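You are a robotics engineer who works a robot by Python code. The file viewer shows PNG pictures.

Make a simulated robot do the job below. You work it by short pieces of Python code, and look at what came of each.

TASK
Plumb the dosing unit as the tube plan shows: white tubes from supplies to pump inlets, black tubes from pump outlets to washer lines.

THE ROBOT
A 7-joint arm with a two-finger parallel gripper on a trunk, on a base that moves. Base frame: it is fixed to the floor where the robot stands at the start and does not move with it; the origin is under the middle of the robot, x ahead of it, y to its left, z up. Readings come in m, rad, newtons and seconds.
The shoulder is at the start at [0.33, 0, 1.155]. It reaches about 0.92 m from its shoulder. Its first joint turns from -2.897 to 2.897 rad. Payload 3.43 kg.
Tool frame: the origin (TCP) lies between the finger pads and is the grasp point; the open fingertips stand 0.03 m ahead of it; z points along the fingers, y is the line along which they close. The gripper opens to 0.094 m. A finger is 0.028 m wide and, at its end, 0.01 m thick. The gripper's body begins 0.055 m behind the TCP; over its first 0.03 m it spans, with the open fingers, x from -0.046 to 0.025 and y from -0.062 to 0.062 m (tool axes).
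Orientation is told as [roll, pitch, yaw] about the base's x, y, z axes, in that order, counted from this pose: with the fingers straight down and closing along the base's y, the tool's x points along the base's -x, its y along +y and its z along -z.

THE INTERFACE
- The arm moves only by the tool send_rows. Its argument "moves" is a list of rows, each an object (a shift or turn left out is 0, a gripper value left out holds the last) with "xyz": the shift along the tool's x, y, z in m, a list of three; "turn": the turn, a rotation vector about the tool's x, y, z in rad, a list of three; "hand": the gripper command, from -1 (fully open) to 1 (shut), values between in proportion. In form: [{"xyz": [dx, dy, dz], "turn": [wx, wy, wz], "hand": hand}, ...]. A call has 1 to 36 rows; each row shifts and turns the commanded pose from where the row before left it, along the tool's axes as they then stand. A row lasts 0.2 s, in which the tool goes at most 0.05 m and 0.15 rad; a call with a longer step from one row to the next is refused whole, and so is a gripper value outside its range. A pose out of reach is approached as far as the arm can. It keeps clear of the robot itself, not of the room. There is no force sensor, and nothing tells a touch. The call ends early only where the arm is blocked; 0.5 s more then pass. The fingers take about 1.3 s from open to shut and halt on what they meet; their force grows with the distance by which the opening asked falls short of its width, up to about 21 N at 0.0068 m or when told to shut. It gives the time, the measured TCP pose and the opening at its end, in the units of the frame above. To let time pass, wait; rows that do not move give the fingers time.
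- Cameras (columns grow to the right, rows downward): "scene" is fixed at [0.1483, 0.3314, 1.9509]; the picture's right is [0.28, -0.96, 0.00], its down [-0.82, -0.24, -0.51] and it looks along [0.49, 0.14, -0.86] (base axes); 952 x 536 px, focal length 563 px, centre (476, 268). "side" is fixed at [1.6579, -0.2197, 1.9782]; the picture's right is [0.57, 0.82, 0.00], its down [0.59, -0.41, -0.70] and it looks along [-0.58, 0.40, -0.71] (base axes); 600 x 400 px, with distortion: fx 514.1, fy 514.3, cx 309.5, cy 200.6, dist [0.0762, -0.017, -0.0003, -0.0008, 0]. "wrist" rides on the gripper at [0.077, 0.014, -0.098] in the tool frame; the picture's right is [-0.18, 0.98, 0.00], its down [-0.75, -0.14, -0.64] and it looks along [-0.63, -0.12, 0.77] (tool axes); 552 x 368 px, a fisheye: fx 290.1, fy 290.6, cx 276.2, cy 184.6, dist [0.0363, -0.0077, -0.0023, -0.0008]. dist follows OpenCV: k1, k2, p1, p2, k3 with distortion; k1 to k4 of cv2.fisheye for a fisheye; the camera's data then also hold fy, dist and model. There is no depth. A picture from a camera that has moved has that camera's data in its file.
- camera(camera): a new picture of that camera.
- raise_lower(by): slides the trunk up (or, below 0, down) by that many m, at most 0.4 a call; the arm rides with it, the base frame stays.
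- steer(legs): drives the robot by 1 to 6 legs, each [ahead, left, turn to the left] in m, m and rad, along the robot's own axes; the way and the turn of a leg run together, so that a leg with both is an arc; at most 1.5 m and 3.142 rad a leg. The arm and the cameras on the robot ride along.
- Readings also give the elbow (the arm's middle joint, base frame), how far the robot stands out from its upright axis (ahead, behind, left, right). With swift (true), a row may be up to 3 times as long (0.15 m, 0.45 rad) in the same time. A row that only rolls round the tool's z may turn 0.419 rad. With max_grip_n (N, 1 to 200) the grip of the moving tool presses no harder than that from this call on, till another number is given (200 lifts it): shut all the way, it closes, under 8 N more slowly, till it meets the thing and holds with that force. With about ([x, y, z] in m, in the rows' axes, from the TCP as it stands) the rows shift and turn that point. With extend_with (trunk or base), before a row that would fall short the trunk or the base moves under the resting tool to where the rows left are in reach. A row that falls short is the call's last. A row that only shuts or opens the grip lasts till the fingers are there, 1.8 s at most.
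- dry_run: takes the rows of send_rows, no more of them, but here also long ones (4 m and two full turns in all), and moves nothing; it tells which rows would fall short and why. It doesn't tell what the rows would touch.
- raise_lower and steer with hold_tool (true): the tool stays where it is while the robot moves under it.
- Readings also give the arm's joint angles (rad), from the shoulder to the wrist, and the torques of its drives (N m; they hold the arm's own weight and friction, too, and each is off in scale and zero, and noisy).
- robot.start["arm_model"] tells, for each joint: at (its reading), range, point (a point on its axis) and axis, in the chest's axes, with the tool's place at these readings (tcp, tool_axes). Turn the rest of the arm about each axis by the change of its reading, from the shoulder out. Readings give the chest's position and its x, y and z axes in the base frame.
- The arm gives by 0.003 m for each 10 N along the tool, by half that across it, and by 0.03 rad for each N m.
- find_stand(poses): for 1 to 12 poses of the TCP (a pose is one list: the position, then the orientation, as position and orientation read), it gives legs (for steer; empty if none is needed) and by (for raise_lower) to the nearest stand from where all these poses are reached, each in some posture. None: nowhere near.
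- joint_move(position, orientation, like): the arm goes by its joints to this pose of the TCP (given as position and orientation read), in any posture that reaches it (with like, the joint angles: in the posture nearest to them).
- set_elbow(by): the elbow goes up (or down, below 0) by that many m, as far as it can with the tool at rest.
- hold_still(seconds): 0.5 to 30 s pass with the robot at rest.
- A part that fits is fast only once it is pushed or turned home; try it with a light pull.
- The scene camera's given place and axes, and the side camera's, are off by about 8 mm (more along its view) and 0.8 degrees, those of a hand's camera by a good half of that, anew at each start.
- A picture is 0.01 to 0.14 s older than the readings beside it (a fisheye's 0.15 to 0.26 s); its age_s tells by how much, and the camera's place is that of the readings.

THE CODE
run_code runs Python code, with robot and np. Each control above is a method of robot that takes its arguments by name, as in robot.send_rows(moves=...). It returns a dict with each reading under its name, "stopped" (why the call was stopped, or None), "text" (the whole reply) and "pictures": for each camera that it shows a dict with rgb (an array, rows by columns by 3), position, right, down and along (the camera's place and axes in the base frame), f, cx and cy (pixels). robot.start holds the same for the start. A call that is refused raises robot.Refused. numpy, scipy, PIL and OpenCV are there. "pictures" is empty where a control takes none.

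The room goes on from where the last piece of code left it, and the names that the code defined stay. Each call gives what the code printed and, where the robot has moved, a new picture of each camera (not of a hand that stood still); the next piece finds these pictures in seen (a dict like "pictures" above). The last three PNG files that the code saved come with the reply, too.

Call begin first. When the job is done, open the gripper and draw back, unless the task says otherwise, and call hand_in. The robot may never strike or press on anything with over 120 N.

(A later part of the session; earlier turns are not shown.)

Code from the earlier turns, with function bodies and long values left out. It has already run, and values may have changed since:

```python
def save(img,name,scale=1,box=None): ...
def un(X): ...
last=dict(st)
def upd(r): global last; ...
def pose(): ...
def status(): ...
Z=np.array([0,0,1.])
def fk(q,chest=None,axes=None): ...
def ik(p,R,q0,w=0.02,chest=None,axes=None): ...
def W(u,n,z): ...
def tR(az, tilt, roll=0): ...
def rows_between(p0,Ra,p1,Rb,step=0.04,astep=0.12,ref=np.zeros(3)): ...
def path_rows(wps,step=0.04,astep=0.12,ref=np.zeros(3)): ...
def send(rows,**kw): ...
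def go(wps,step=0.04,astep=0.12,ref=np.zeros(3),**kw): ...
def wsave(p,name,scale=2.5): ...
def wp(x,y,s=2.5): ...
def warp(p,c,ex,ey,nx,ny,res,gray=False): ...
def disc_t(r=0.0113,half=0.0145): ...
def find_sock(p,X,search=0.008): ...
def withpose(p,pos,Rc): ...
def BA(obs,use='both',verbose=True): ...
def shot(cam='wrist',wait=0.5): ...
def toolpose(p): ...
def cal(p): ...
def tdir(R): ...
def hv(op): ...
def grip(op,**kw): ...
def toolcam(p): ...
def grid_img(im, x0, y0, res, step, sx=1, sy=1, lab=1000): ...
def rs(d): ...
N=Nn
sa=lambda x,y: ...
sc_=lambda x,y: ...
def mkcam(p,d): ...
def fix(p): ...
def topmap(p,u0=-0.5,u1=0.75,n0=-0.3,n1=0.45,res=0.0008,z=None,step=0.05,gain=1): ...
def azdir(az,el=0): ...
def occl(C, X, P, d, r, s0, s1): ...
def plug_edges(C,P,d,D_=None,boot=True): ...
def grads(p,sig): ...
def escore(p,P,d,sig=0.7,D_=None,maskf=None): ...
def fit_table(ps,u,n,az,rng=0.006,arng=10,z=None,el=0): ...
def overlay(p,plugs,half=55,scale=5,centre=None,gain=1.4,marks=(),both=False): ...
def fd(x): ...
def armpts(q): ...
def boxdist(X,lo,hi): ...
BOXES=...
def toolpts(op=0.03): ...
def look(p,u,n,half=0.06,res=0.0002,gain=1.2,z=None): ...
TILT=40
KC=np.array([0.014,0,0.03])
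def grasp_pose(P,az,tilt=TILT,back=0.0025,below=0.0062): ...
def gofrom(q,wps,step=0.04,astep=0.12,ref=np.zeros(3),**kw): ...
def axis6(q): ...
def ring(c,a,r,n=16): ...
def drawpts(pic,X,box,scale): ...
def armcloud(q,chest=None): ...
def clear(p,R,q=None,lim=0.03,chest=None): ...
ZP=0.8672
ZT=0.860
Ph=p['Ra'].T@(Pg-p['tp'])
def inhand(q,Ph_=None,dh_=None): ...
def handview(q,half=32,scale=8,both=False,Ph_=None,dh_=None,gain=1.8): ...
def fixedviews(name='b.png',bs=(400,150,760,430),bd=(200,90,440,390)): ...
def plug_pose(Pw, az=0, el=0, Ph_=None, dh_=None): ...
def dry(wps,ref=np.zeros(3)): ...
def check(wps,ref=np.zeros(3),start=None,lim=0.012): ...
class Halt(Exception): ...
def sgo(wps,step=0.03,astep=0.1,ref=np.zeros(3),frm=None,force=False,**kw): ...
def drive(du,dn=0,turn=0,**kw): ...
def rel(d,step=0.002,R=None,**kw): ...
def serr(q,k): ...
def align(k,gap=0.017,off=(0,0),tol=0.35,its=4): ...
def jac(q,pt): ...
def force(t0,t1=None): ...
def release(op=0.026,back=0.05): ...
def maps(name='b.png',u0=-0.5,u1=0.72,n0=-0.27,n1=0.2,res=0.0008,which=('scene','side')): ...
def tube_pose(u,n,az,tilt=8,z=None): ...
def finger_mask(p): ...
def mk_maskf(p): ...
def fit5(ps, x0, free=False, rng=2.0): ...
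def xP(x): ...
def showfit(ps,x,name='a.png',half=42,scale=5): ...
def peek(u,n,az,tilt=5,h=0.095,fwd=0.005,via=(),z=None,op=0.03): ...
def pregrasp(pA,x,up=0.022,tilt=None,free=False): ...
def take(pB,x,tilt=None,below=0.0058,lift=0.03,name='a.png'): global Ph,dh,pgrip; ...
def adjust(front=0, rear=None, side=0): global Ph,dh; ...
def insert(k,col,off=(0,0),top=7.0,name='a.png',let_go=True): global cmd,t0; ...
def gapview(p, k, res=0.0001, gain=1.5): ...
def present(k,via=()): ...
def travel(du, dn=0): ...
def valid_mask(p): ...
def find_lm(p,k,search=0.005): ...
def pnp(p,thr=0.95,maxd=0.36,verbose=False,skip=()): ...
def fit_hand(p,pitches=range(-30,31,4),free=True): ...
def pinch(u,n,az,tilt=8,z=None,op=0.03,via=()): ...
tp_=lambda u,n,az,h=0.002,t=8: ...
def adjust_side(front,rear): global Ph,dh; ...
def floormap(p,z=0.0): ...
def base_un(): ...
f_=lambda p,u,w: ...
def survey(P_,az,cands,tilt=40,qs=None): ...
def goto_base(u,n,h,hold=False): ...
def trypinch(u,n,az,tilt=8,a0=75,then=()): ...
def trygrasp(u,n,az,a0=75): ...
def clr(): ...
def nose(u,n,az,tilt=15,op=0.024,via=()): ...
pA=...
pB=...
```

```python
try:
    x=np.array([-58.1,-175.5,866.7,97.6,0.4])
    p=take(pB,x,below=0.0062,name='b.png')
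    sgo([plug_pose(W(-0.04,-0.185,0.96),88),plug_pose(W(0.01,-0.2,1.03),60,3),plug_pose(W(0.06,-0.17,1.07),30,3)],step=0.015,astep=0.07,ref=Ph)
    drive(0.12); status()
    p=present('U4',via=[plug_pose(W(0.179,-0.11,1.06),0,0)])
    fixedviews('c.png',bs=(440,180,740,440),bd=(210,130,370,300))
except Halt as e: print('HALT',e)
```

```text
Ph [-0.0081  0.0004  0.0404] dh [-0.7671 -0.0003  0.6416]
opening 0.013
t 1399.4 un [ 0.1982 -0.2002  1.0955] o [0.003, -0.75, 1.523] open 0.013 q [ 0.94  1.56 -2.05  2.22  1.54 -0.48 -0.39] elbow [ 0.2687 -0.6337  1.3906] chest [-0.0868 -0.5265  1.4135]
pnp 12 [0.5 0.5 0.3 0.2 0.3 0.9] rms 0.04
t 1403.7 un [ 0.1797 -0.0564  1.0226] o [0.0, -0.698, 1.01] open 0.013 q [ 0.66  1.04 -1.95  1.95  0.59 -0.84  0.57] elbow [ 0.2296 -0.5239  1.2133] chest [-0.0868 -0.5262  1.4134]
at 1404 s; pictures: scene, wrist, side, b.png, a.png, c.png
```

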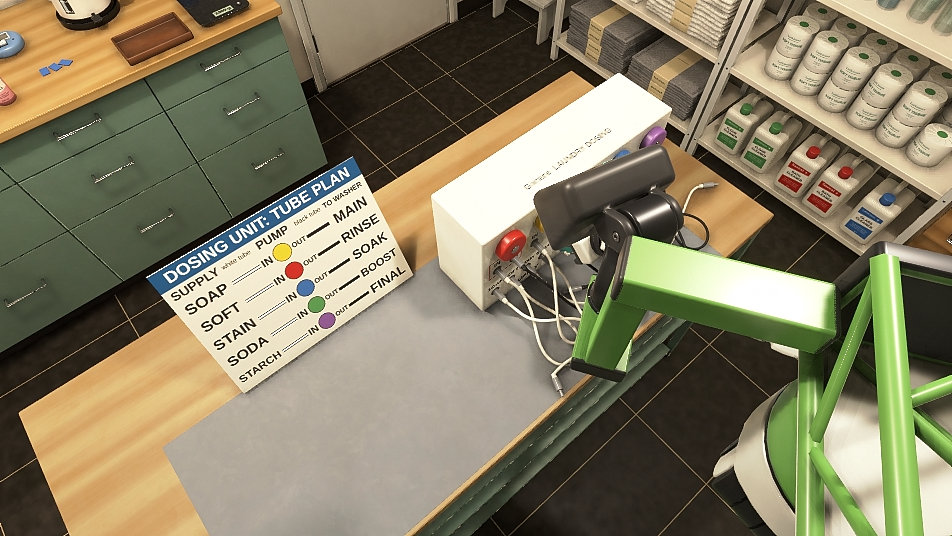

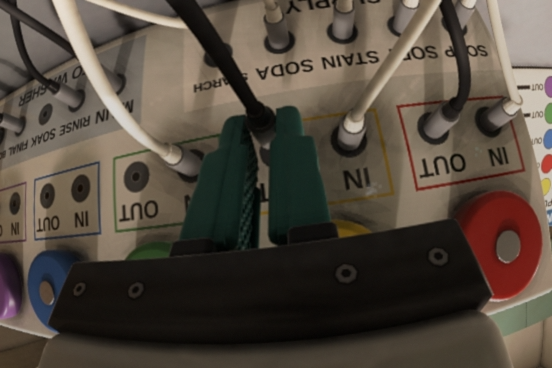

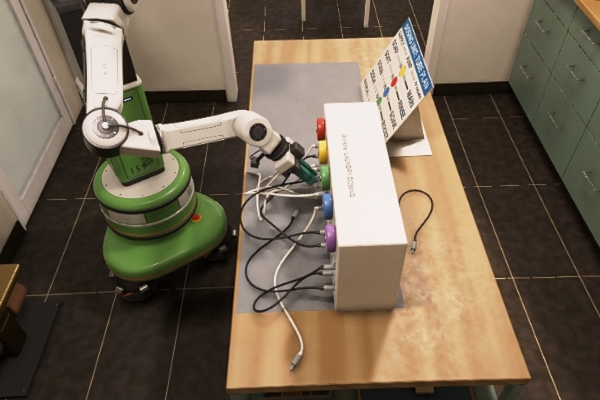

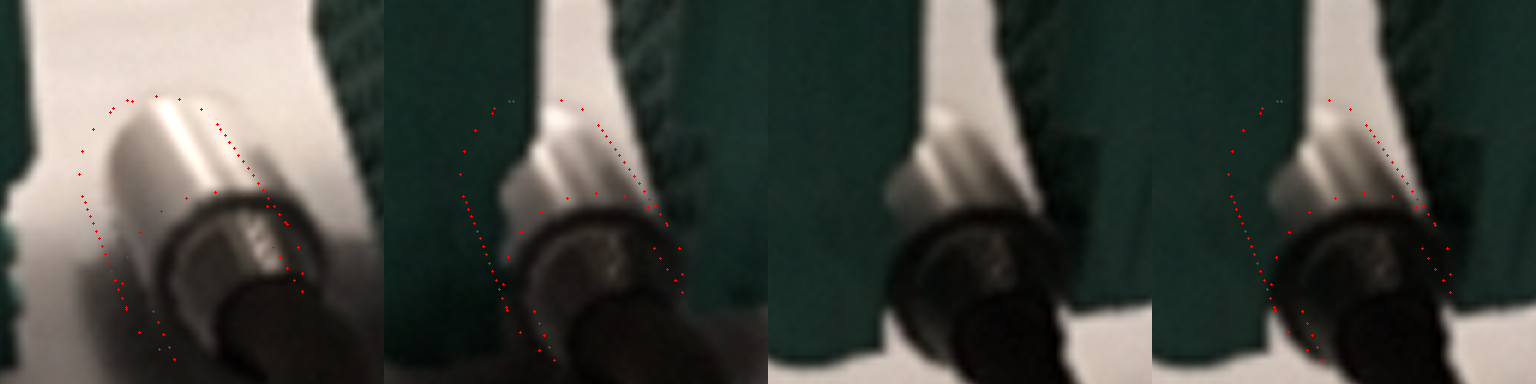

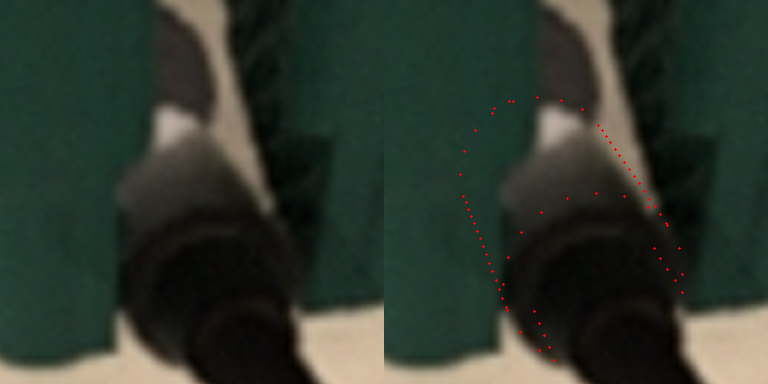

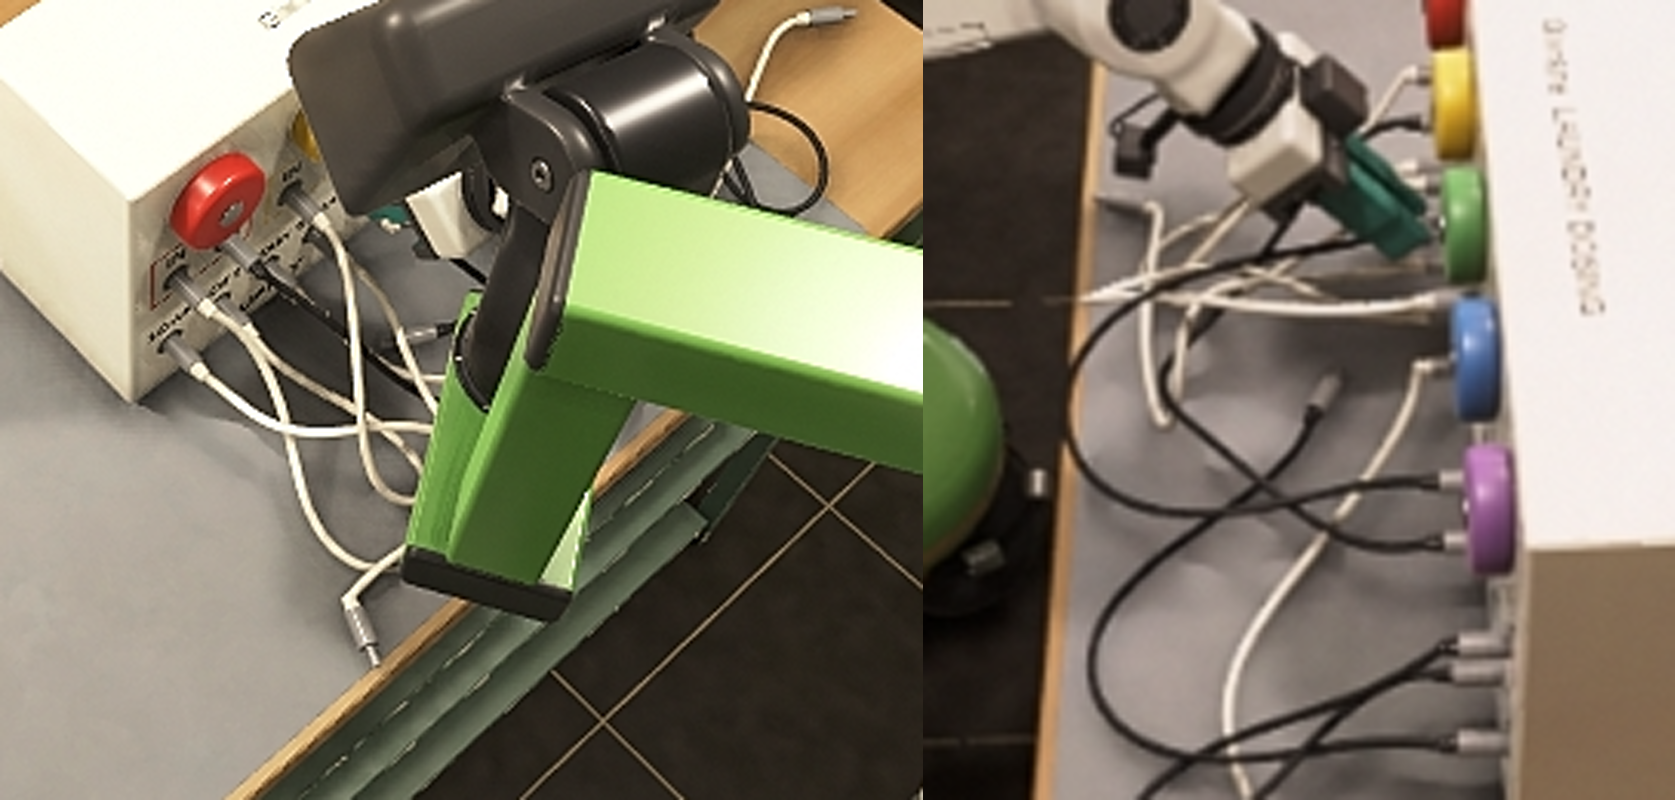

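```python
adjust(-1.1,-2.3)
p=pnp(shot()); save(handview(p,both=True,gain=2.0,scale=6),'b.png')
try:
    insert('U4','B')
except Halt as e:
    print('HALT',e)
status()
```

```text
Ph [-0.0076  0.0007  0.0409] pitch change 0.0
 align U4 [  0.47 -24.16  -0.62] ang 0.13 n 12
 align U4 [  0.19 -17.05   0.02] ang 0.3 n 11
 cmd -6.0 meas [ 0.4 -6.7  0.2] 12 0.013 F [ 1.7  4.4 -1.8]
 cmd 1.0 meas [ 0.4 -4.1  0. ] 12 0.013 F [ 2.2 14.3 -4. ]
 cmd 5.0 meas [ 0.4  0.5 -0.4] 12 0.013 F [ 2.5 12.2 -3.1]
 cmd 7.0 meas [ 0.4  0.6 -0.5] 12 0.013 F [ 3.8 14.6 -1.1]
 cmd -0.9 meas [ 0.4  0.5 -0.4] 12 0.013 F [ 0.6 -3.8 -0.3]
SEATED U4 {'L1': 'W', 'L5': 'W', 'L10': 'B', 'L9': 'B', 'U10': 'B', 'L2': 'W', 'U1': 'W', 'L3': 'W', 'L7': 'B', 'U2': 'B', 'L4': 'W', 'U5': 'W', 'U3': 'W', 'L6': 'B', 'U4': 'B'}
t 1417.6 un [ 0.1792 -0.0743  1.099 ] o [-0.005, -0.697, 1.008] open 0.0257 q [ 0.71  1.17 -1.88  2.14  0.68 -0.96  0.62] elbow [ 0.2522 -0.5405  1.2578] chest [-0.0859 -0.5265  1.4128]
at 1418 s; pictures: scene, wrist, side, b.png, a.png
```

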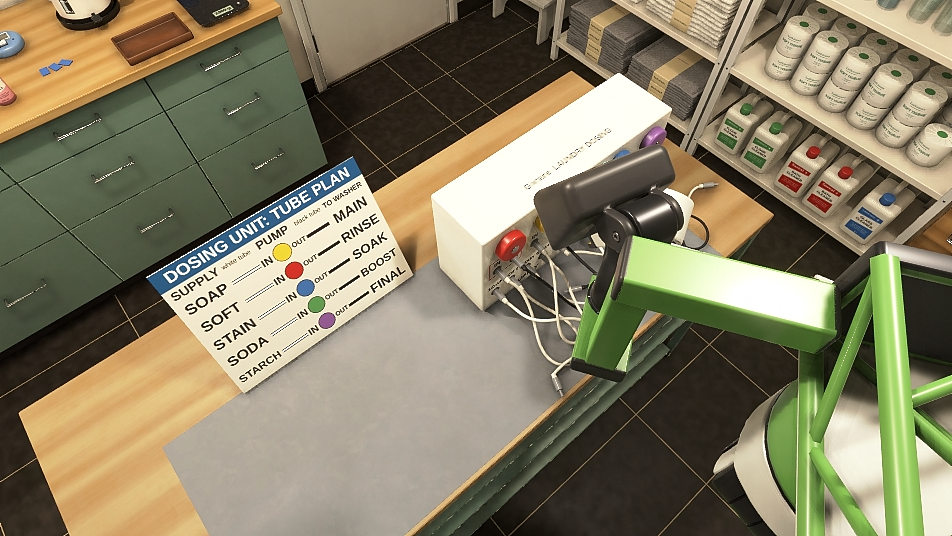

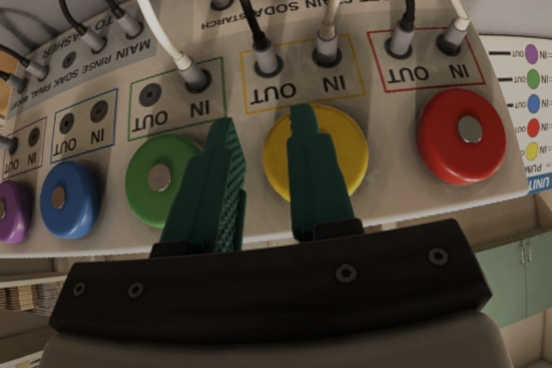

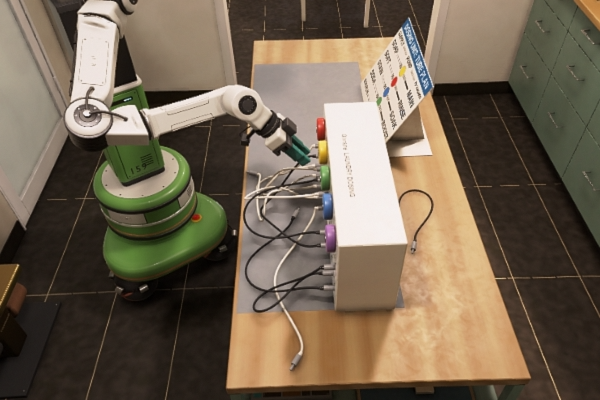

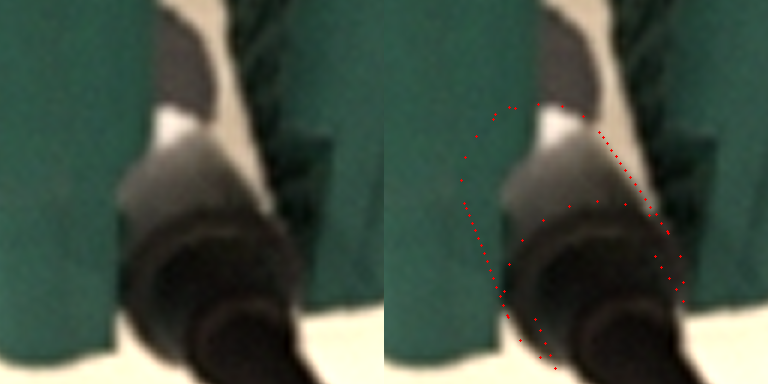

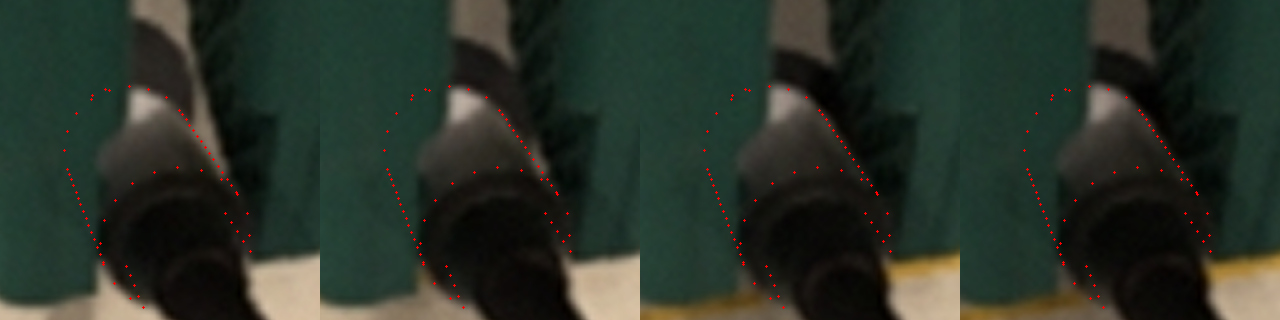

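```python
print(BOXES)
c=un(np.array(last['chest position']))
try:
    sgo([(W(c[0]+0.29,-0.13,1.13),tR(0,25)),(W(c[0]+0.33,-0.12,1.25),tR(0,20))])
    goto_base(0.56,-0.71,0)
    maps('b.png',u0=-0.1,u1=0.72,n0=-0.3,n1=0.05,res=0.0006)
    goto_base(0.67,-0.63,40); goto_base(0.71,-0.58,57)
    sgo([(W(0.42,0.28,1.22),tR(75,0))])
    p=pnp(shot())
    save(topmap(p,0.05,0.6,0.1,0.44,0.0005),'a.png')
except Halt as e: print('HALT',e)
status(); print(base_un())
```

```text
{'unit': ((0, 0, 0.8), (0.514, 0.147, 1.12)), 'pumps': ((0.022, -0.025, 1.04), (0.492, 0, 1.11)), 'table': ((-0.85, -0.255, 0), (0.7, 0.42, 0.862)), 'sign': ((-0.48, 0.16, 0.8), (-0.05, 0.36, 1.15))}
t 1433.0 un [0.419  0.2789 1.2241] o [-0.002, 0.0, 2.321] open 0.0257 q [ 0.12  1.65 -1.62  1.54  1.64 -1.52  0.09] elbow [0.7244 0.1224 1.4415] chest [ 0.7151 -0.2486  1.4159]
[ 0.7089 -0.579  57.1812]
at 1433 s; pictures: scene, wrist, side, b.png, a.png
```

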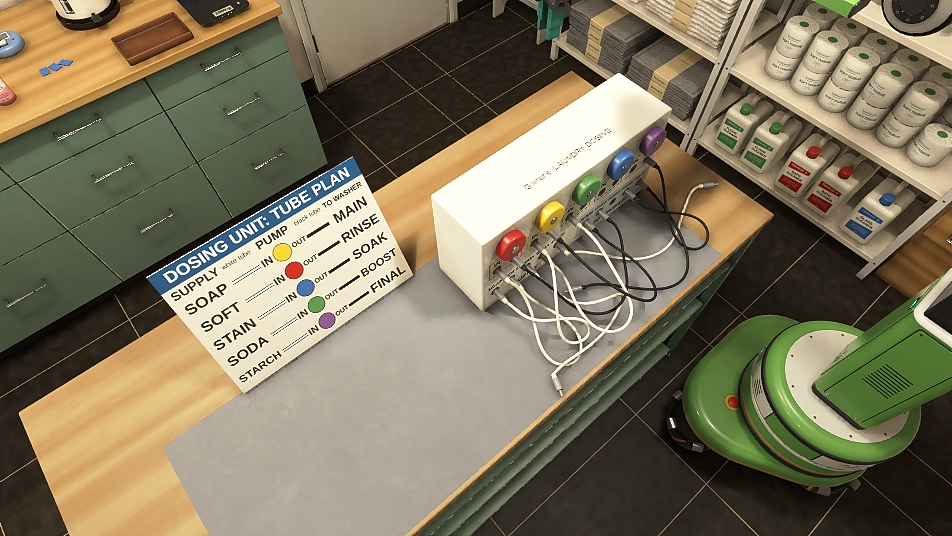

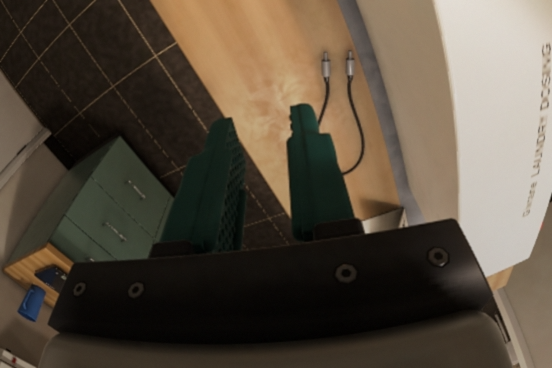

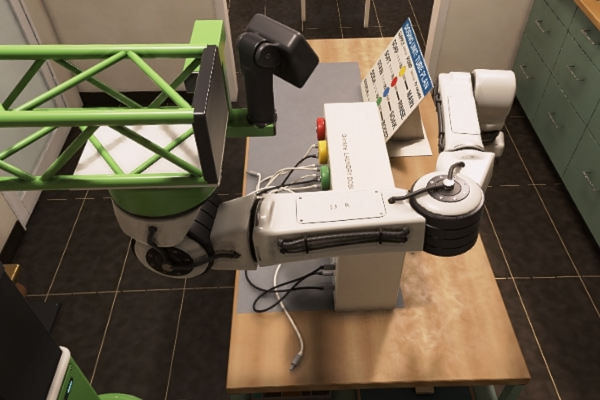

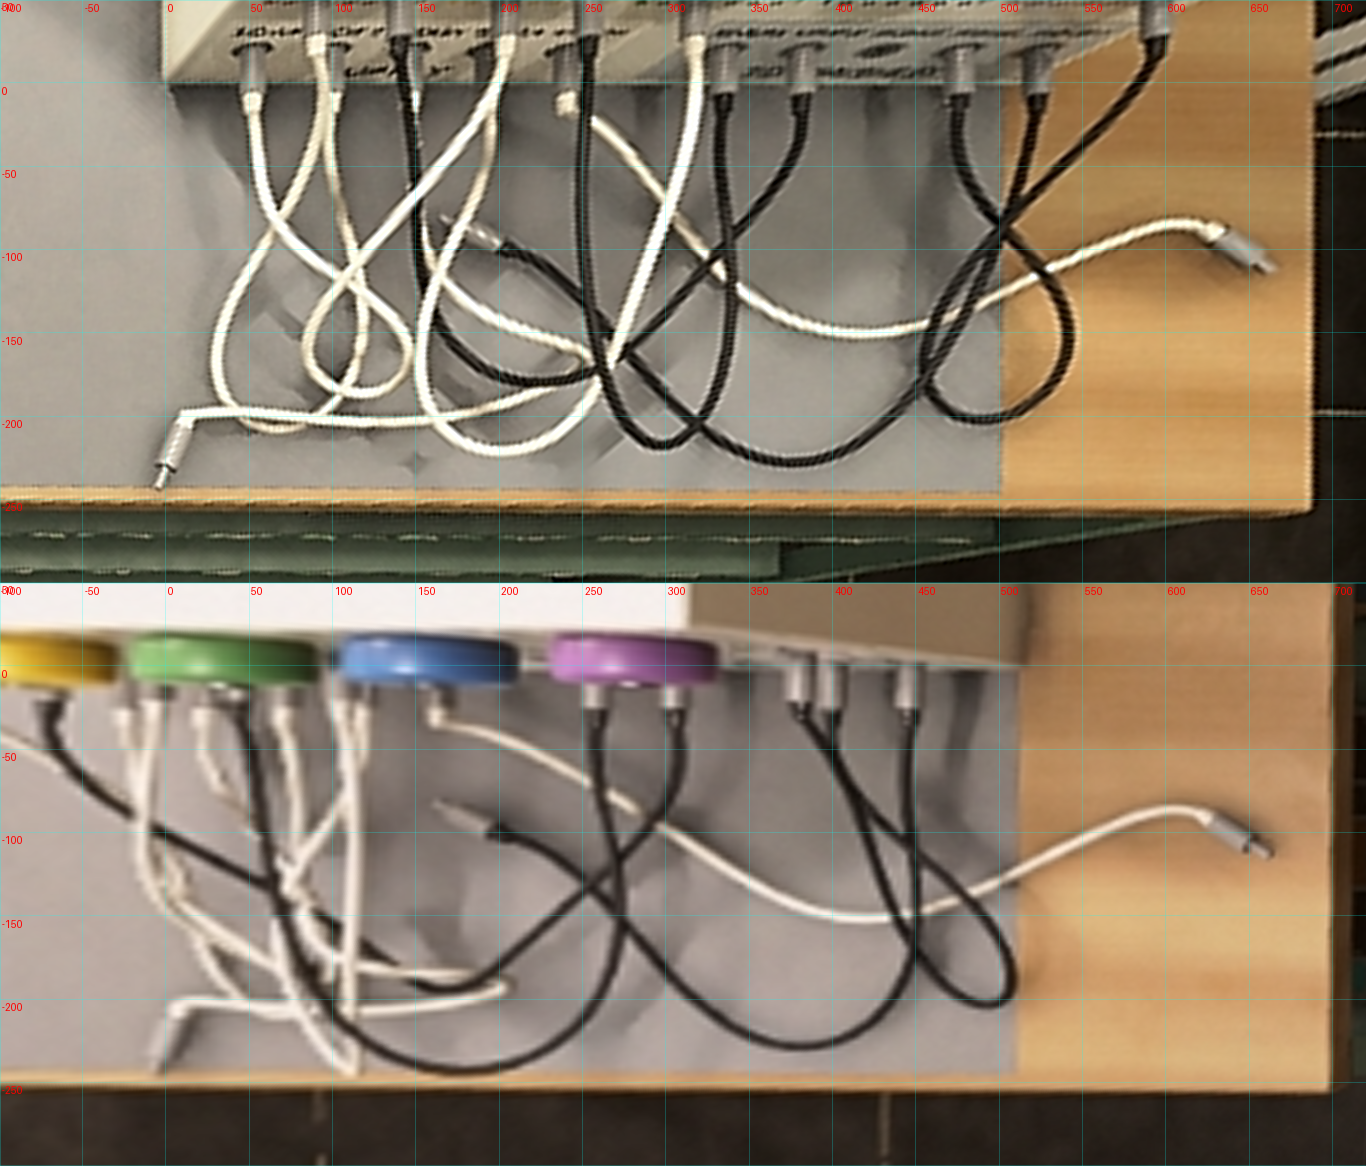

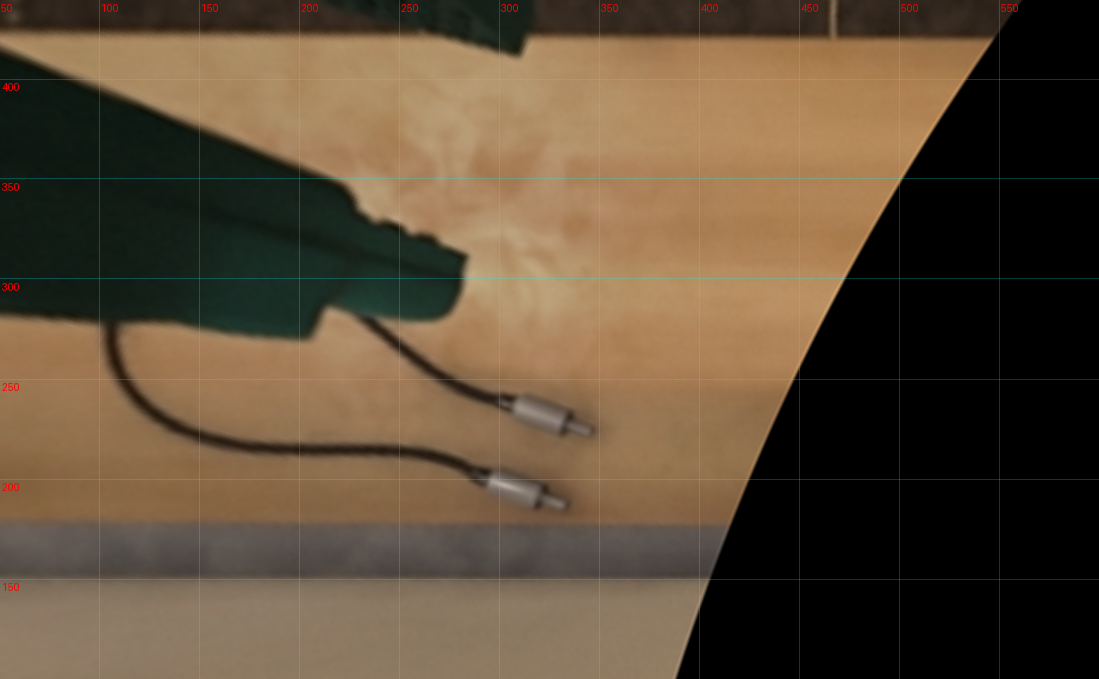

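```python
def pinch_pose(u,n,az,tilt,roll=0,z=None):
    R=tR(az,tilt,roll); K=W(u,n,(ZT+0.0015) if z is None else z)-azdir(az)*0.008
    return K-R@KC,R
ax=np.array(last['chest axes']); q_now=np.array(last['joint angles'])
res=[]
for cu,cn in ((0.715,-0.25),(0.62,-0.255),(0.52,-0.255)):
    ch=W(cu,cn,1.415)
    for az_,tl,rl in ((70,0,0),(70,8,0),(70,8,-10),(70,8,10),(90,8,0),(90,20,0),(110,20,0),(250,8,0),(250,20,0)):
        gp,gR=pinch_pose(0.322,0.232,az_,tl,rl); best=None
        for q2 in (1.2,1.6,2.0):
            q0=np.array([0.0,q2,-1.6-(q2-1.2),1.3,1.5,-1.3,0.1-np.radians(az_-75)])
            q,e=ik(gp,gR,q0,0.05,ch)
            if e>0.02: continue
            c=clear(gp,gR,q,0.08,ch); c={k:v for k,v in c.items() if not k.startswith('table')}; m=min(c.values()) if c else 0.08
            if best is None or m>best[0]: best=(m,q.round(2),un(fk(q,ch)[2][3]).round(2),min(c,key=c.get) if c else '')
        print(cu,az_,tl,rl,best)
```

```text
0.715 70 0 0 (0.0, array([-0.37,  1.11, -1.75,  0.79,  1.35, -1.13,  0.03]), array([0.56, 0.04, 1.24]), 'unit-fore')
0.715 70 8 0 (0.0, array([-0.2 ,  1.09, -1.78,  1.04,  1.2 , -1.03,  0.14]), array([0.62, 0.06, 1.24]), 'unit-fore')
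0.715 70 8 -10 (0.0, array([-0.19,  1.08, -1.85,  1.14,  0.96, -1.06,  0.35]), array([0.62, 0.06, 1.23]), 'unit-wrist')
0.715 70 8 10 (0.022, array([-0.3 ,  1.22, -1.99,  0.83,  1.8 , -0.9 , -0.13]), array([0.58, 0.07, 1.27]), 'unit-fore')
0.715 90 8 0 (0.0, array([-0.21,  1.09, -1.75,  1.  ,  1.27, -1.04, -0.27]), array([0.61, 0.06, 1.24]), 'unit-fore')
0.715 90 20 0 (0.0, array([-0.04,  1.02, -1.72,  1.16,  1.21, -0.9 , -0.31]), array([0.67, 0.06, 1.22]), 'unit-fore')
0.715 110 20 0 (0.022, array([-0.18,  1.22, -1.99,  1.  ,  1.78, -0.78, -0.84]), array([0.62, 0.08, 1.27]), 'unit-fore')
0.715 250 8 0 None
0.715 250 20 0 None
0.62 70 0 0 (0.0, array([-0.01,  1.1 , -1.85,  1.2 ,  1.2 , -1.17,  0.13]), array([0.58, 0.07, 1.24]), 'unit-fore')
0.62 70 8 0 (0.0, array([ 0.12,  1.07, -1.86,  1.34,  1.09, -1.07,  0.16]), array([0.62, 0.07, 1.23]), 'unit-wrist')
0.62 70 8 -10 (0.0, array([ 0.13,  1.05, -1.93,  1.42,  0.84, -1.11,  0.34]), array([0.63, 0.06, 1.22]), 'unit-wrist')
0.62 70 8 10 (0.027, array([-0.02,  1.3 , -2.13,  1.19,  1.72, -0.81, -0.04]), array([0.59, 0.1 , 1.3 ]), 'unit-fore')
0.62 90 8 0 (0.0, array([ 0.11,  1.07, -1.84,  1.3 ,  1.16, -1.08, -0.24]), array([0.62, 0.07, 1.23]), 'unit-fore')
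0.62 90 20 0 (0.0, array([ 0.25,  1.  , -1.81,  1.39,  1.15, -0.94, -0.34]), array([0.66, 0.05, 1.21]), 'unit-fore')
0.62 110 20 0 (0.026, array([ 0.08,  1.28, -2.11,  1.27,  1.71, -0.72, -0.81]), array([0.62, 0.1 , 1.29]), 'unit-fore')
0.62 250 8 0 (0.004, array([-0.17,  1.31, -2.18,  1.12,  1.6 , -1.05, -3.  ]), array([0.53, 0.09, 1.3 ]), 'unit-fore')
0.62 250 20 0 None
0.52 70 0 0 (0.0, array([ 0.28,  1.12, -1.96,  1.44,  1.13, -1.17,  0.11]), array([0.58, 0.07, 1.24]), 'unit-fore')
0.52 70 8 0 (0.0, array([ 0.4 ,  1.08, -1.96,  1.53,  1.05, -1.07,  0.1 ]), array([0.61, 0.05, 1.23]), 'unit-fore')
0.52 70 8 -10 (0.0, array([ 0.42,  1.06, -2.03,  1.61,  0.78, -1.1 ,  0.28]), array([0.62, 0.05, 1.22]), 'unit-wrist')
0.52 70 8 10 (0.031, array([ 0.22,  1.35, -2.23,  1.4 ,  1.66, -0.76, -0.07]), array([0.57, 0.1 , 1.31]), 'unit-fore')
0.52 90 8 0 (0.0, array([ 0.39,  1.09, -1.94,  1.5 ,  1.12, -1.08, -0.3 ]), array([0.61, 0.06, 1.23]), 'unit-fore')
0.52 90 20 0 (0.003, array([ 0.33,  1.36, -2.3 ,  1.56,  1.43, -0.52, -0.27]), array([0.61, 0.09, 1.31]), 'unit-fore')
0.52 110 20 0 (0.027, array([ 0.31,  1.32, -2.18,  1.44,  1.68, -0.69, -0.88]), array([0.6 , 0.09, 1.3 ]), 'unit-body')
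0.52 250 8 0 (0.008, array([ 0.04,  1.42, -2.35,  1.39,  1.57, -0.92, -2.96]), array([0.51, 0.11, 1.33]), 'unit-fore')
0.52 250 20 0 None
at 1433 s; pictures: none, as the robot has not moved
```

```python
for cu,cn in ((0.715,-0.2486),(0.6,-0.255)):
    ch=W(cu,cn,1.415)
    for az_,tl,rl in ((70,8,15),(80,15,10),(90,15,10),(90,20,8),(90,25,10),(95,20,10),(100,20,8),(90,30,12)):
        gp,gR=pinch_pose(0.33,0.229,az_,tl,rl); out=[]
        for q2 in (1.2,1.6,2.0,2.15):
            q0=np.array([0.0,q2,-1.6-(q2-1.2),1.3,1.5+(q2-1.2)*0.5,-1.3+(q2-1.2)*0.6,0.1-np.radians(az_-75)])
            q,e=ik(gp,gR,q0,0.05,ch)
            if e>0.02: continue
            c=clear(gp,gR,q,0.08,ch); c={k:v for k,v in c.items() if not k.startswith('table')}; m=min(c.values()) if c else 0.08
            out.append((m,round(un(fk(q,ch)[2][3])[2],3),min(c,key=c.get)[5:] if c else ''))
        print(cu,az_,tl,rl,[(a,float(b),c) for a,b,c in out], q.round(2))
```

```text
0.715 70 8 15 [(0.005, 1.236, 'fore'), (0.031, 1.261, 'fore'), (0.035, 1.279, 'body'), (0.035, 1.283, 'body')] [-0.36  1.26 -2.12  0.71  2.13 -0.9  -0.32]
0.715 80 15 10 [(0.003, 1.227, 'fore'), (0.019, 1.269, 'fore'), (0.028, 1.299, 'body'), (0.028, 1.306, 'body')] [-0.27  1.33 -2.24  0.97  2.09 -0.68 -0.36]
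0.715 90 15 10 [(0.007, 1.231, 'fore'), (0.03, 1.265, 'fore'), (0.035, 1.289, 'body'), (0.035, 1.295, 'body')] [-0.3   1.3  -2.17  0.86  2.13 -0.8  -0.61]
0.715 90 20 8 [(0.001, 1.221, 'fore'), (0.022, 1.265, 'fore'), (0.031, 1.296, 'body'), (0.031, 1.303, 'body')] [-0.22  1.32 -2.21  1.    2.1  -0.65 -0.58]
0.715 90 25 10 [(0.003, 1.213, 'fore'), (0.027, 1.255, 'fore'), (0.034, 1.284, 'body'), (0.034, 1.292, 'body')] [-0.17  1.29 -2.13  1.    2.13 -0.65 -0.67]
0.715 95 20 10 [(0.01, 1.225, 'fore'), (0.033, 1.259, 'fore'), (0.037, 1.283, 'body'), (0.037, 1.29, 'body')] [-0.26  1.28 -2.12  0.86  2.15 -0.78 -0.77]
0.715 100 20 8 [(0.008, 1.226, 'fore'), (0.033, 1.26, 'fore'), (0.034, 1.285, 'body'), (0.034, 1.292, 'body')] [-0.26  1.29 -2.13  0.87  2.15 -0.78 -0.84]
0.715 90 30 12 [(0.006, 1.205, 'fore'), (0.028, 1.243, 'fore'), (0.036, 1.271, 'body'), (0.036, 1.278, 'body')] [-0.12  1.24 -2.05  0.98  2.16 -0.66 -0.77]
0.6 70 8 15 [(0.001, 1.225, 'fore'), (0.035, 1.279, 'body'), (0.035, 1.315, 'body'), (0.035, 1.324, 'body')] [-0.05  1.39 -2.3   1.15  2.11 -0.73 -0.28]
0.6 80 15 10 [(0.0, 1.219, 'fore'), (0.024, 1.286, 'fore'), (0.028, 1.329, 'body'), (0.028, 1.338, 'body')] [-0.01  1.43 -2.36  1.29  2.03 -0.55 -0.36]
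0.6 90 15 10 [(0.0, 1.221, 'fore'), (0.034, 1.282, 'fore'), (0.035, 1.321, 'body'), (0.035, 1.33, 'body')] [-0.02  1.41 -2.32  1.22  2.08 -0.66 -0.6 ]
0.6 90 20 8 [(0.0, 1.213, 'fore'), (0.025, 1.279, 'fore'), (0.031, 1.322, 'body'), (0.031, 1.331, 'body')] [ 0.04  1.41 -2.32  1.3   2.05 -0.54 -0.6 ]
0.6 90 25 10 [(0.0, 1.204, 'fore'), (0.033, 1.265, 'fore'), (0.034, 1.305, 'body'), (0.034, 1.314, 'body')] [ 0.11  1.36 -2.23  1.27  2.09 -0.58 -0.72]
0.6 95 20 10 [(0.008, 1.215, 'fore'), (0.037, 1.272, 'body'), (0.037, 1.31, 'body'), (0.037, 1.319, 'body')] [ 0.03  1.37 -2.26  1.2   2.12 -0.67 -0.77]
0.6 100 20 8 [(0.006, 1.216, 'fore'), (0.034, 1.275, 'body'), (0.034, 1.313, 'body'), (0.034, 1.322, 'body')] [ 0.02  1.38 -2.27  1.21  2.11 -0.67 -0.85]
0.6 90 30 12 [(0.0, 1.194, 'fore'), (0.031, 1.25, 'fore'), (0.036, 1.286, 'body'), (0.036, 1.295, 'body')] [ 0.17  1.3  -2.15  1.23  2.14 -0.63 -0.83]
at 1433 s; pictures: none, as the robot has not moved
```

```python
try:
    grip(0.028)
    gp,gR=pinch_pose(0.328,0.2295,88,15,10,ZT+0.0045)
    sgo([(gp+Z*0.26+N*0.03,gR)]); print(clr()); status()
    sgo([(gp+Z*0.16+N*0.01,gR)],step=0.015); print(clr()); status()
    sgo([(gp+Z*0.10,gR)],step=0.012); print(clr()); status()
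    r=upd(robot.set_elbow(by=0.08)); print(clr()); status()
    p=pnp(shot()); save(look(p,0.325,0.22,half=0.06,res=0.0002),'a.png')
    print(check([(gp,gR)],lim=0.04))
except Halt as e: print('HALT',e)
```

```text
{}
t 1436.5 un [0.3296 0.2651 1.1578] o [0.174, -0.259, 2.5] open 0.028 q [-0.    1.44 -1.52  1.33  1.65 -1.36 -0.21] elbow [0.6808 0.1184 1.3683] chest [ 0.7151 -0.2487  1.4159]
{'unit-body': 0.045}
t 1438.3 un [0.329  0.2456 1.0567] o [0.186, -0.258, 2.498] open 0.028 q [-0.01  1.3  -1.61  1.32  1.55 -1.25 -0.22] elbow [0.679  0.1073 1.3084] chest [ 0.7154 -0.2484  1.4095]
{'unit-body': 0.033}
t 1440.0 un [0.3326 0.2344 0.9976] o [0.186, -0.258, 2.498] open 0.028 q [-0.02  1.22 -1.66  1.28  1.5  -1.17 -0.25] elbow [0.6739 0.0982 1.2751] chest [ 0.716  -0.2493  1.4095]
{'unit-body': 0.033}
t 1441.2 un [0.3323 0.2342 0.9977] o [0.184, -0.26, 2.498] open 0.028 q [-0.11  1.49 -2.05  1.27  1.92 -0.87 -0.3 ] elbow [0.6458 0.1156 1.3596] chest [ 0.7145 -0.2488  1.4059]
('every row is in reach', {'unit-body': 0.033, 'unit-fore': 0.035}, array([-0.2213,  1.268 , -2.0317,  0.9508,  1.8971, -0.8467, -0.4707]))
at 1442 s; pictures: scene, wrist, side, a.png
```

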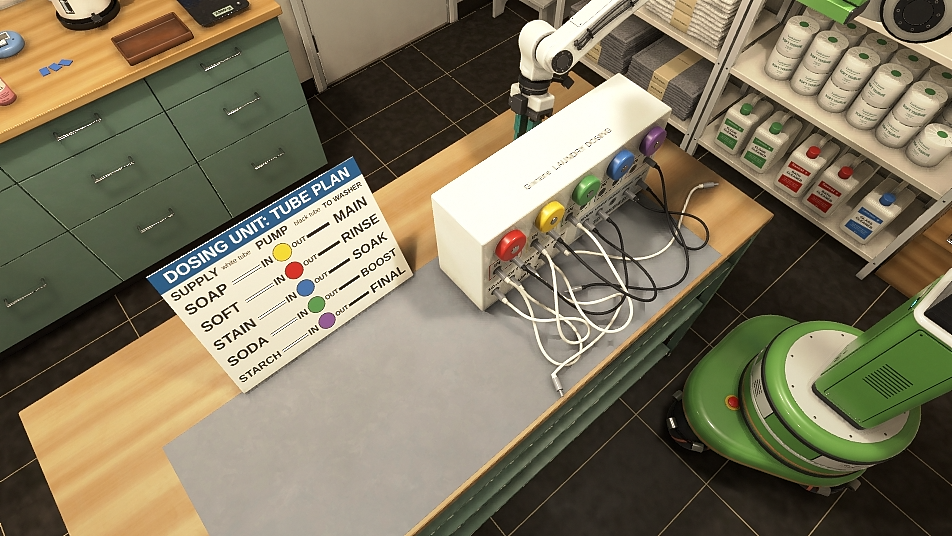

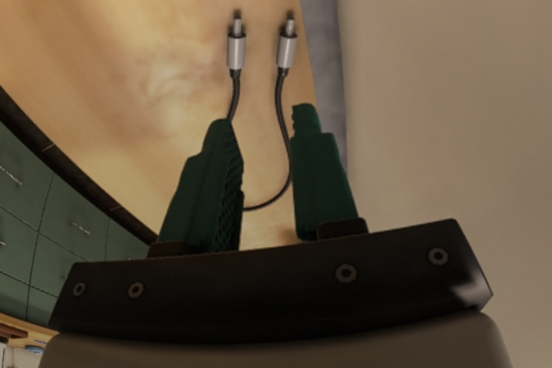

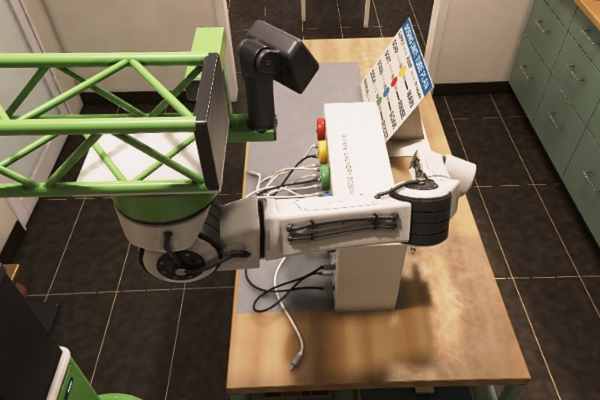

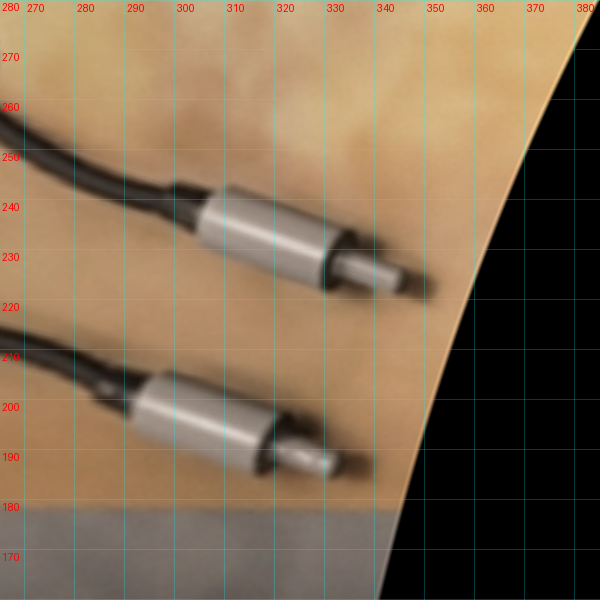

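```python
try:
    gp,gR=pinch_pose(0.3235,0.2315,83,13,11,ZT+0.0042)
    for h in (0.06,0.03,0.012):
        sgo([(gp+Z*h,gR)],step=0.01); c=clr(); print(h,c,round(last['elbow'][2],3))
        if c and min(c.values())<0.015: raise Halt('near')
    p=pnp(shot()); save(p['rgb'],'a.png',scale=2)
    sgo([(gp,gR)],step=0.004); print(clr())
    grip(0,max_grip_n=15); print(last['opening'])
    if not 0.009<last['opening']<0.016: raise Halt('odd')
    sgo([pinch_pose(0.33,0.236,83,13,11,ZT+0.010),pinch_pose(0.40,0.275,83,13,8,ZT+0.009)],step=0.01,ref=KC); print(clr())
except Halt as e: print('HALT',e)
status()
```

```text
0.06 {'unit-body': 0.033} 1.326
0.03 {'unit-body': 0.035} 1.304
0.012 {'unit-fore': 0.044, 'unit-body': 0.036} 1.286
{'unit-fore': 0.037, 'unit-body': 0.034}
0.0129
{}
t 1450.5 un [0.4008 0.2788 0.9011] o [0.144, -0.226, 2.419] open 0.0129 q [-0.09  1.3  -2.08  1.    1.87 -0.84 -0.45] elbow [0.6537 0.0968 1.2901] chest [ 0.7149 -0.249   1.4096]
at 1451 s; pictures: scene, wrist, side, a.png
```

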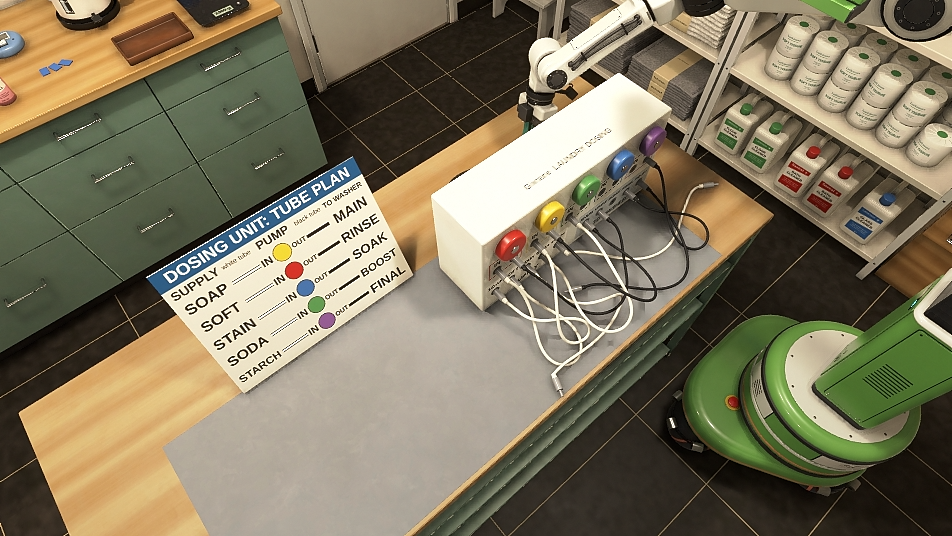

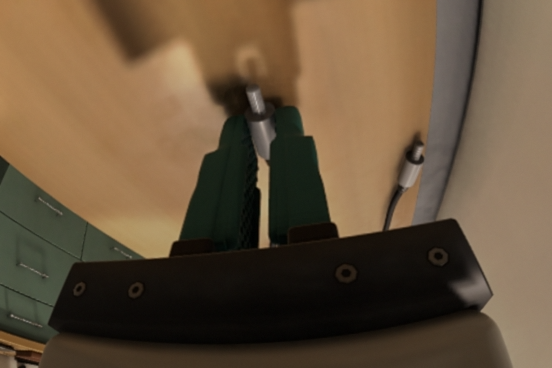

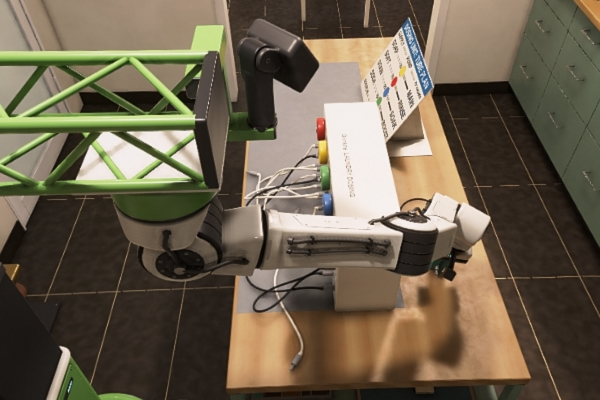

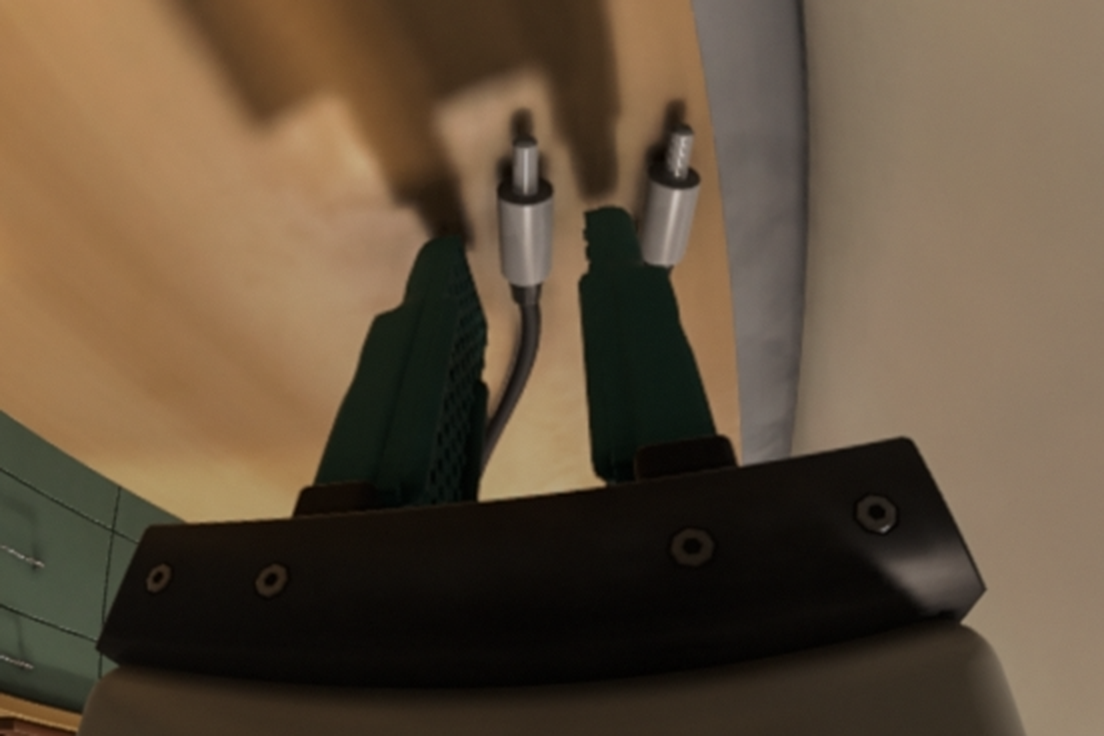

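```python
try:
    h=ZT+0.007
    sgo([pinch_pose(0.50,0.30,80,10,3,h),pinch_pose(0.59,0.28,58,6,0,h)],step=0.012,astep=0.05,ref=KC); print(clr())
    sgo([pinch_pose(0.645,0.21,30,6,0,h),pinch_pose(0.658,0.12,14,6,0,h)],step=0.012,astep=0.05,ref=KC); print(clr())
    sgo([pinch_pose(0.658,0.12,14,6,0,ZT+0.0035)],step=0.003,ref=KC)
    grip(0.028); rel(Z*0.12,step=0.015)
    sgo([(W(0.66,0.14,1.07),tR(70,0)),(W(0.66,0.14,1.07),tR(130,0)),(W(0.655,0.14,1.04),tR(192,10))])
    pA=peek(0.658,0.115,192,tilt=12,fwd=-0.02,op=0.028)
    save(look(pA,0.65,0.13,half=0.07,res=0.0002),'a.png')
except Halt as e: print('HALT',e)
status()
```

```text
{}
{'unit-wrist': 0.038}
t 1471.4 un [0.6548 0.1356 0.9613] o [-0.002, -0.21, -1.923] open 0.0282 q [ 0.58  1.55 -2.28  2.02  1.44 -1.01 -1.93] elbow [0.8959 0.0762 1.3795] chest [ 0.7146 -0.2503  1.4073]
at 1471 s; pictures: scene, wrist, side, a.png
```

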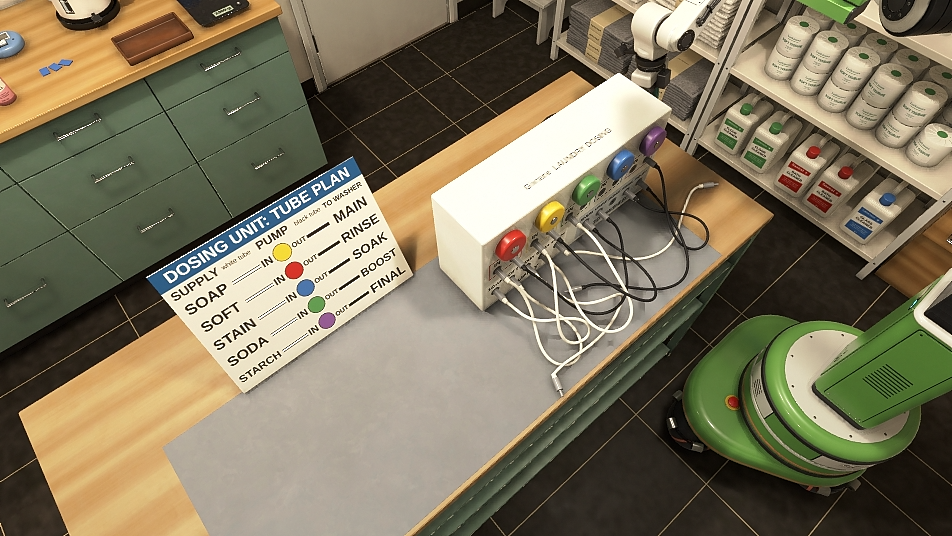

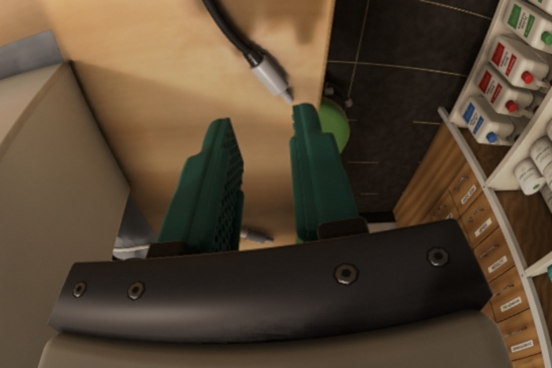

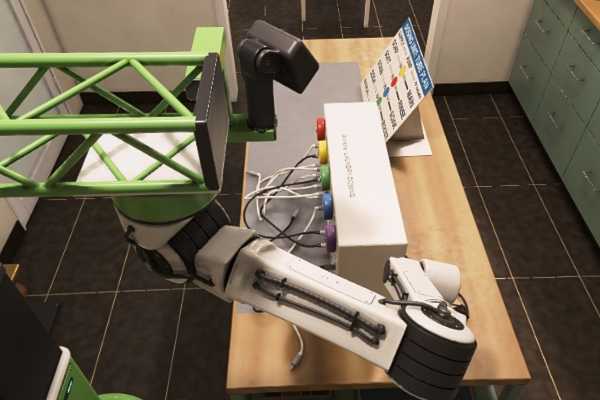

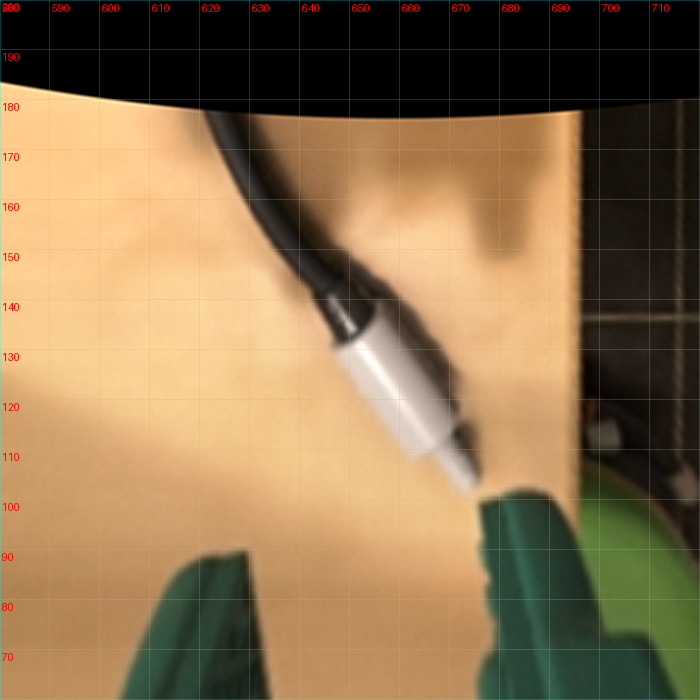

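```python
try:
    f=fit_table([pA],0.6665,0.1135,216,0.003,5); print(f)
    gp,gR=grasp_pose(W(f[0],f[1],ZP),f[2],TILT); print(check([(gp+Z*0.04,gR),(gp,gR)],lim=0.04))
    pB,x=pregrasp(pA,[f[0]*1000,f[1]*1000,ZP*1000,f[2],0]); print(clr())
except Halt as e: print('HALT',e)
status()
```

```text
(np.float64(0.6691557734007724), np.float64(0.11740151213323183), np.float64(219.3050210930378), np.float64(0.18025637161167188))
('every row is in reach', {'unit-wrist': 0.023, 'unit-fore': 0.031, 'unit-body': 0.039, 'table-cam': 0.034}, array([ 0.2148,  1.3152, -2.2691,  1.4013,  1.7856, -1.452 , -2.6577]))
fit2 [668.9 117.2 866.6 220.9  -0.5] 0.137
{'unit-wrist': 0.045, 'unit-fore': 0.029, 'unit-body': 0.04}
t 1473.9 un [0.6481 0.143  0.915 ] o [-0.001, -0.697, -1.455] open 0.0282 q [ 0.28  1.31 -2.19  1.48  1.73 -1.53 -2.61] elbow [0.7869 0.0976 1.2933] chest [ 0.7138 -0.2489  1.4106]
at 1474 s; pictures: scene, wrist, side, a.png
```

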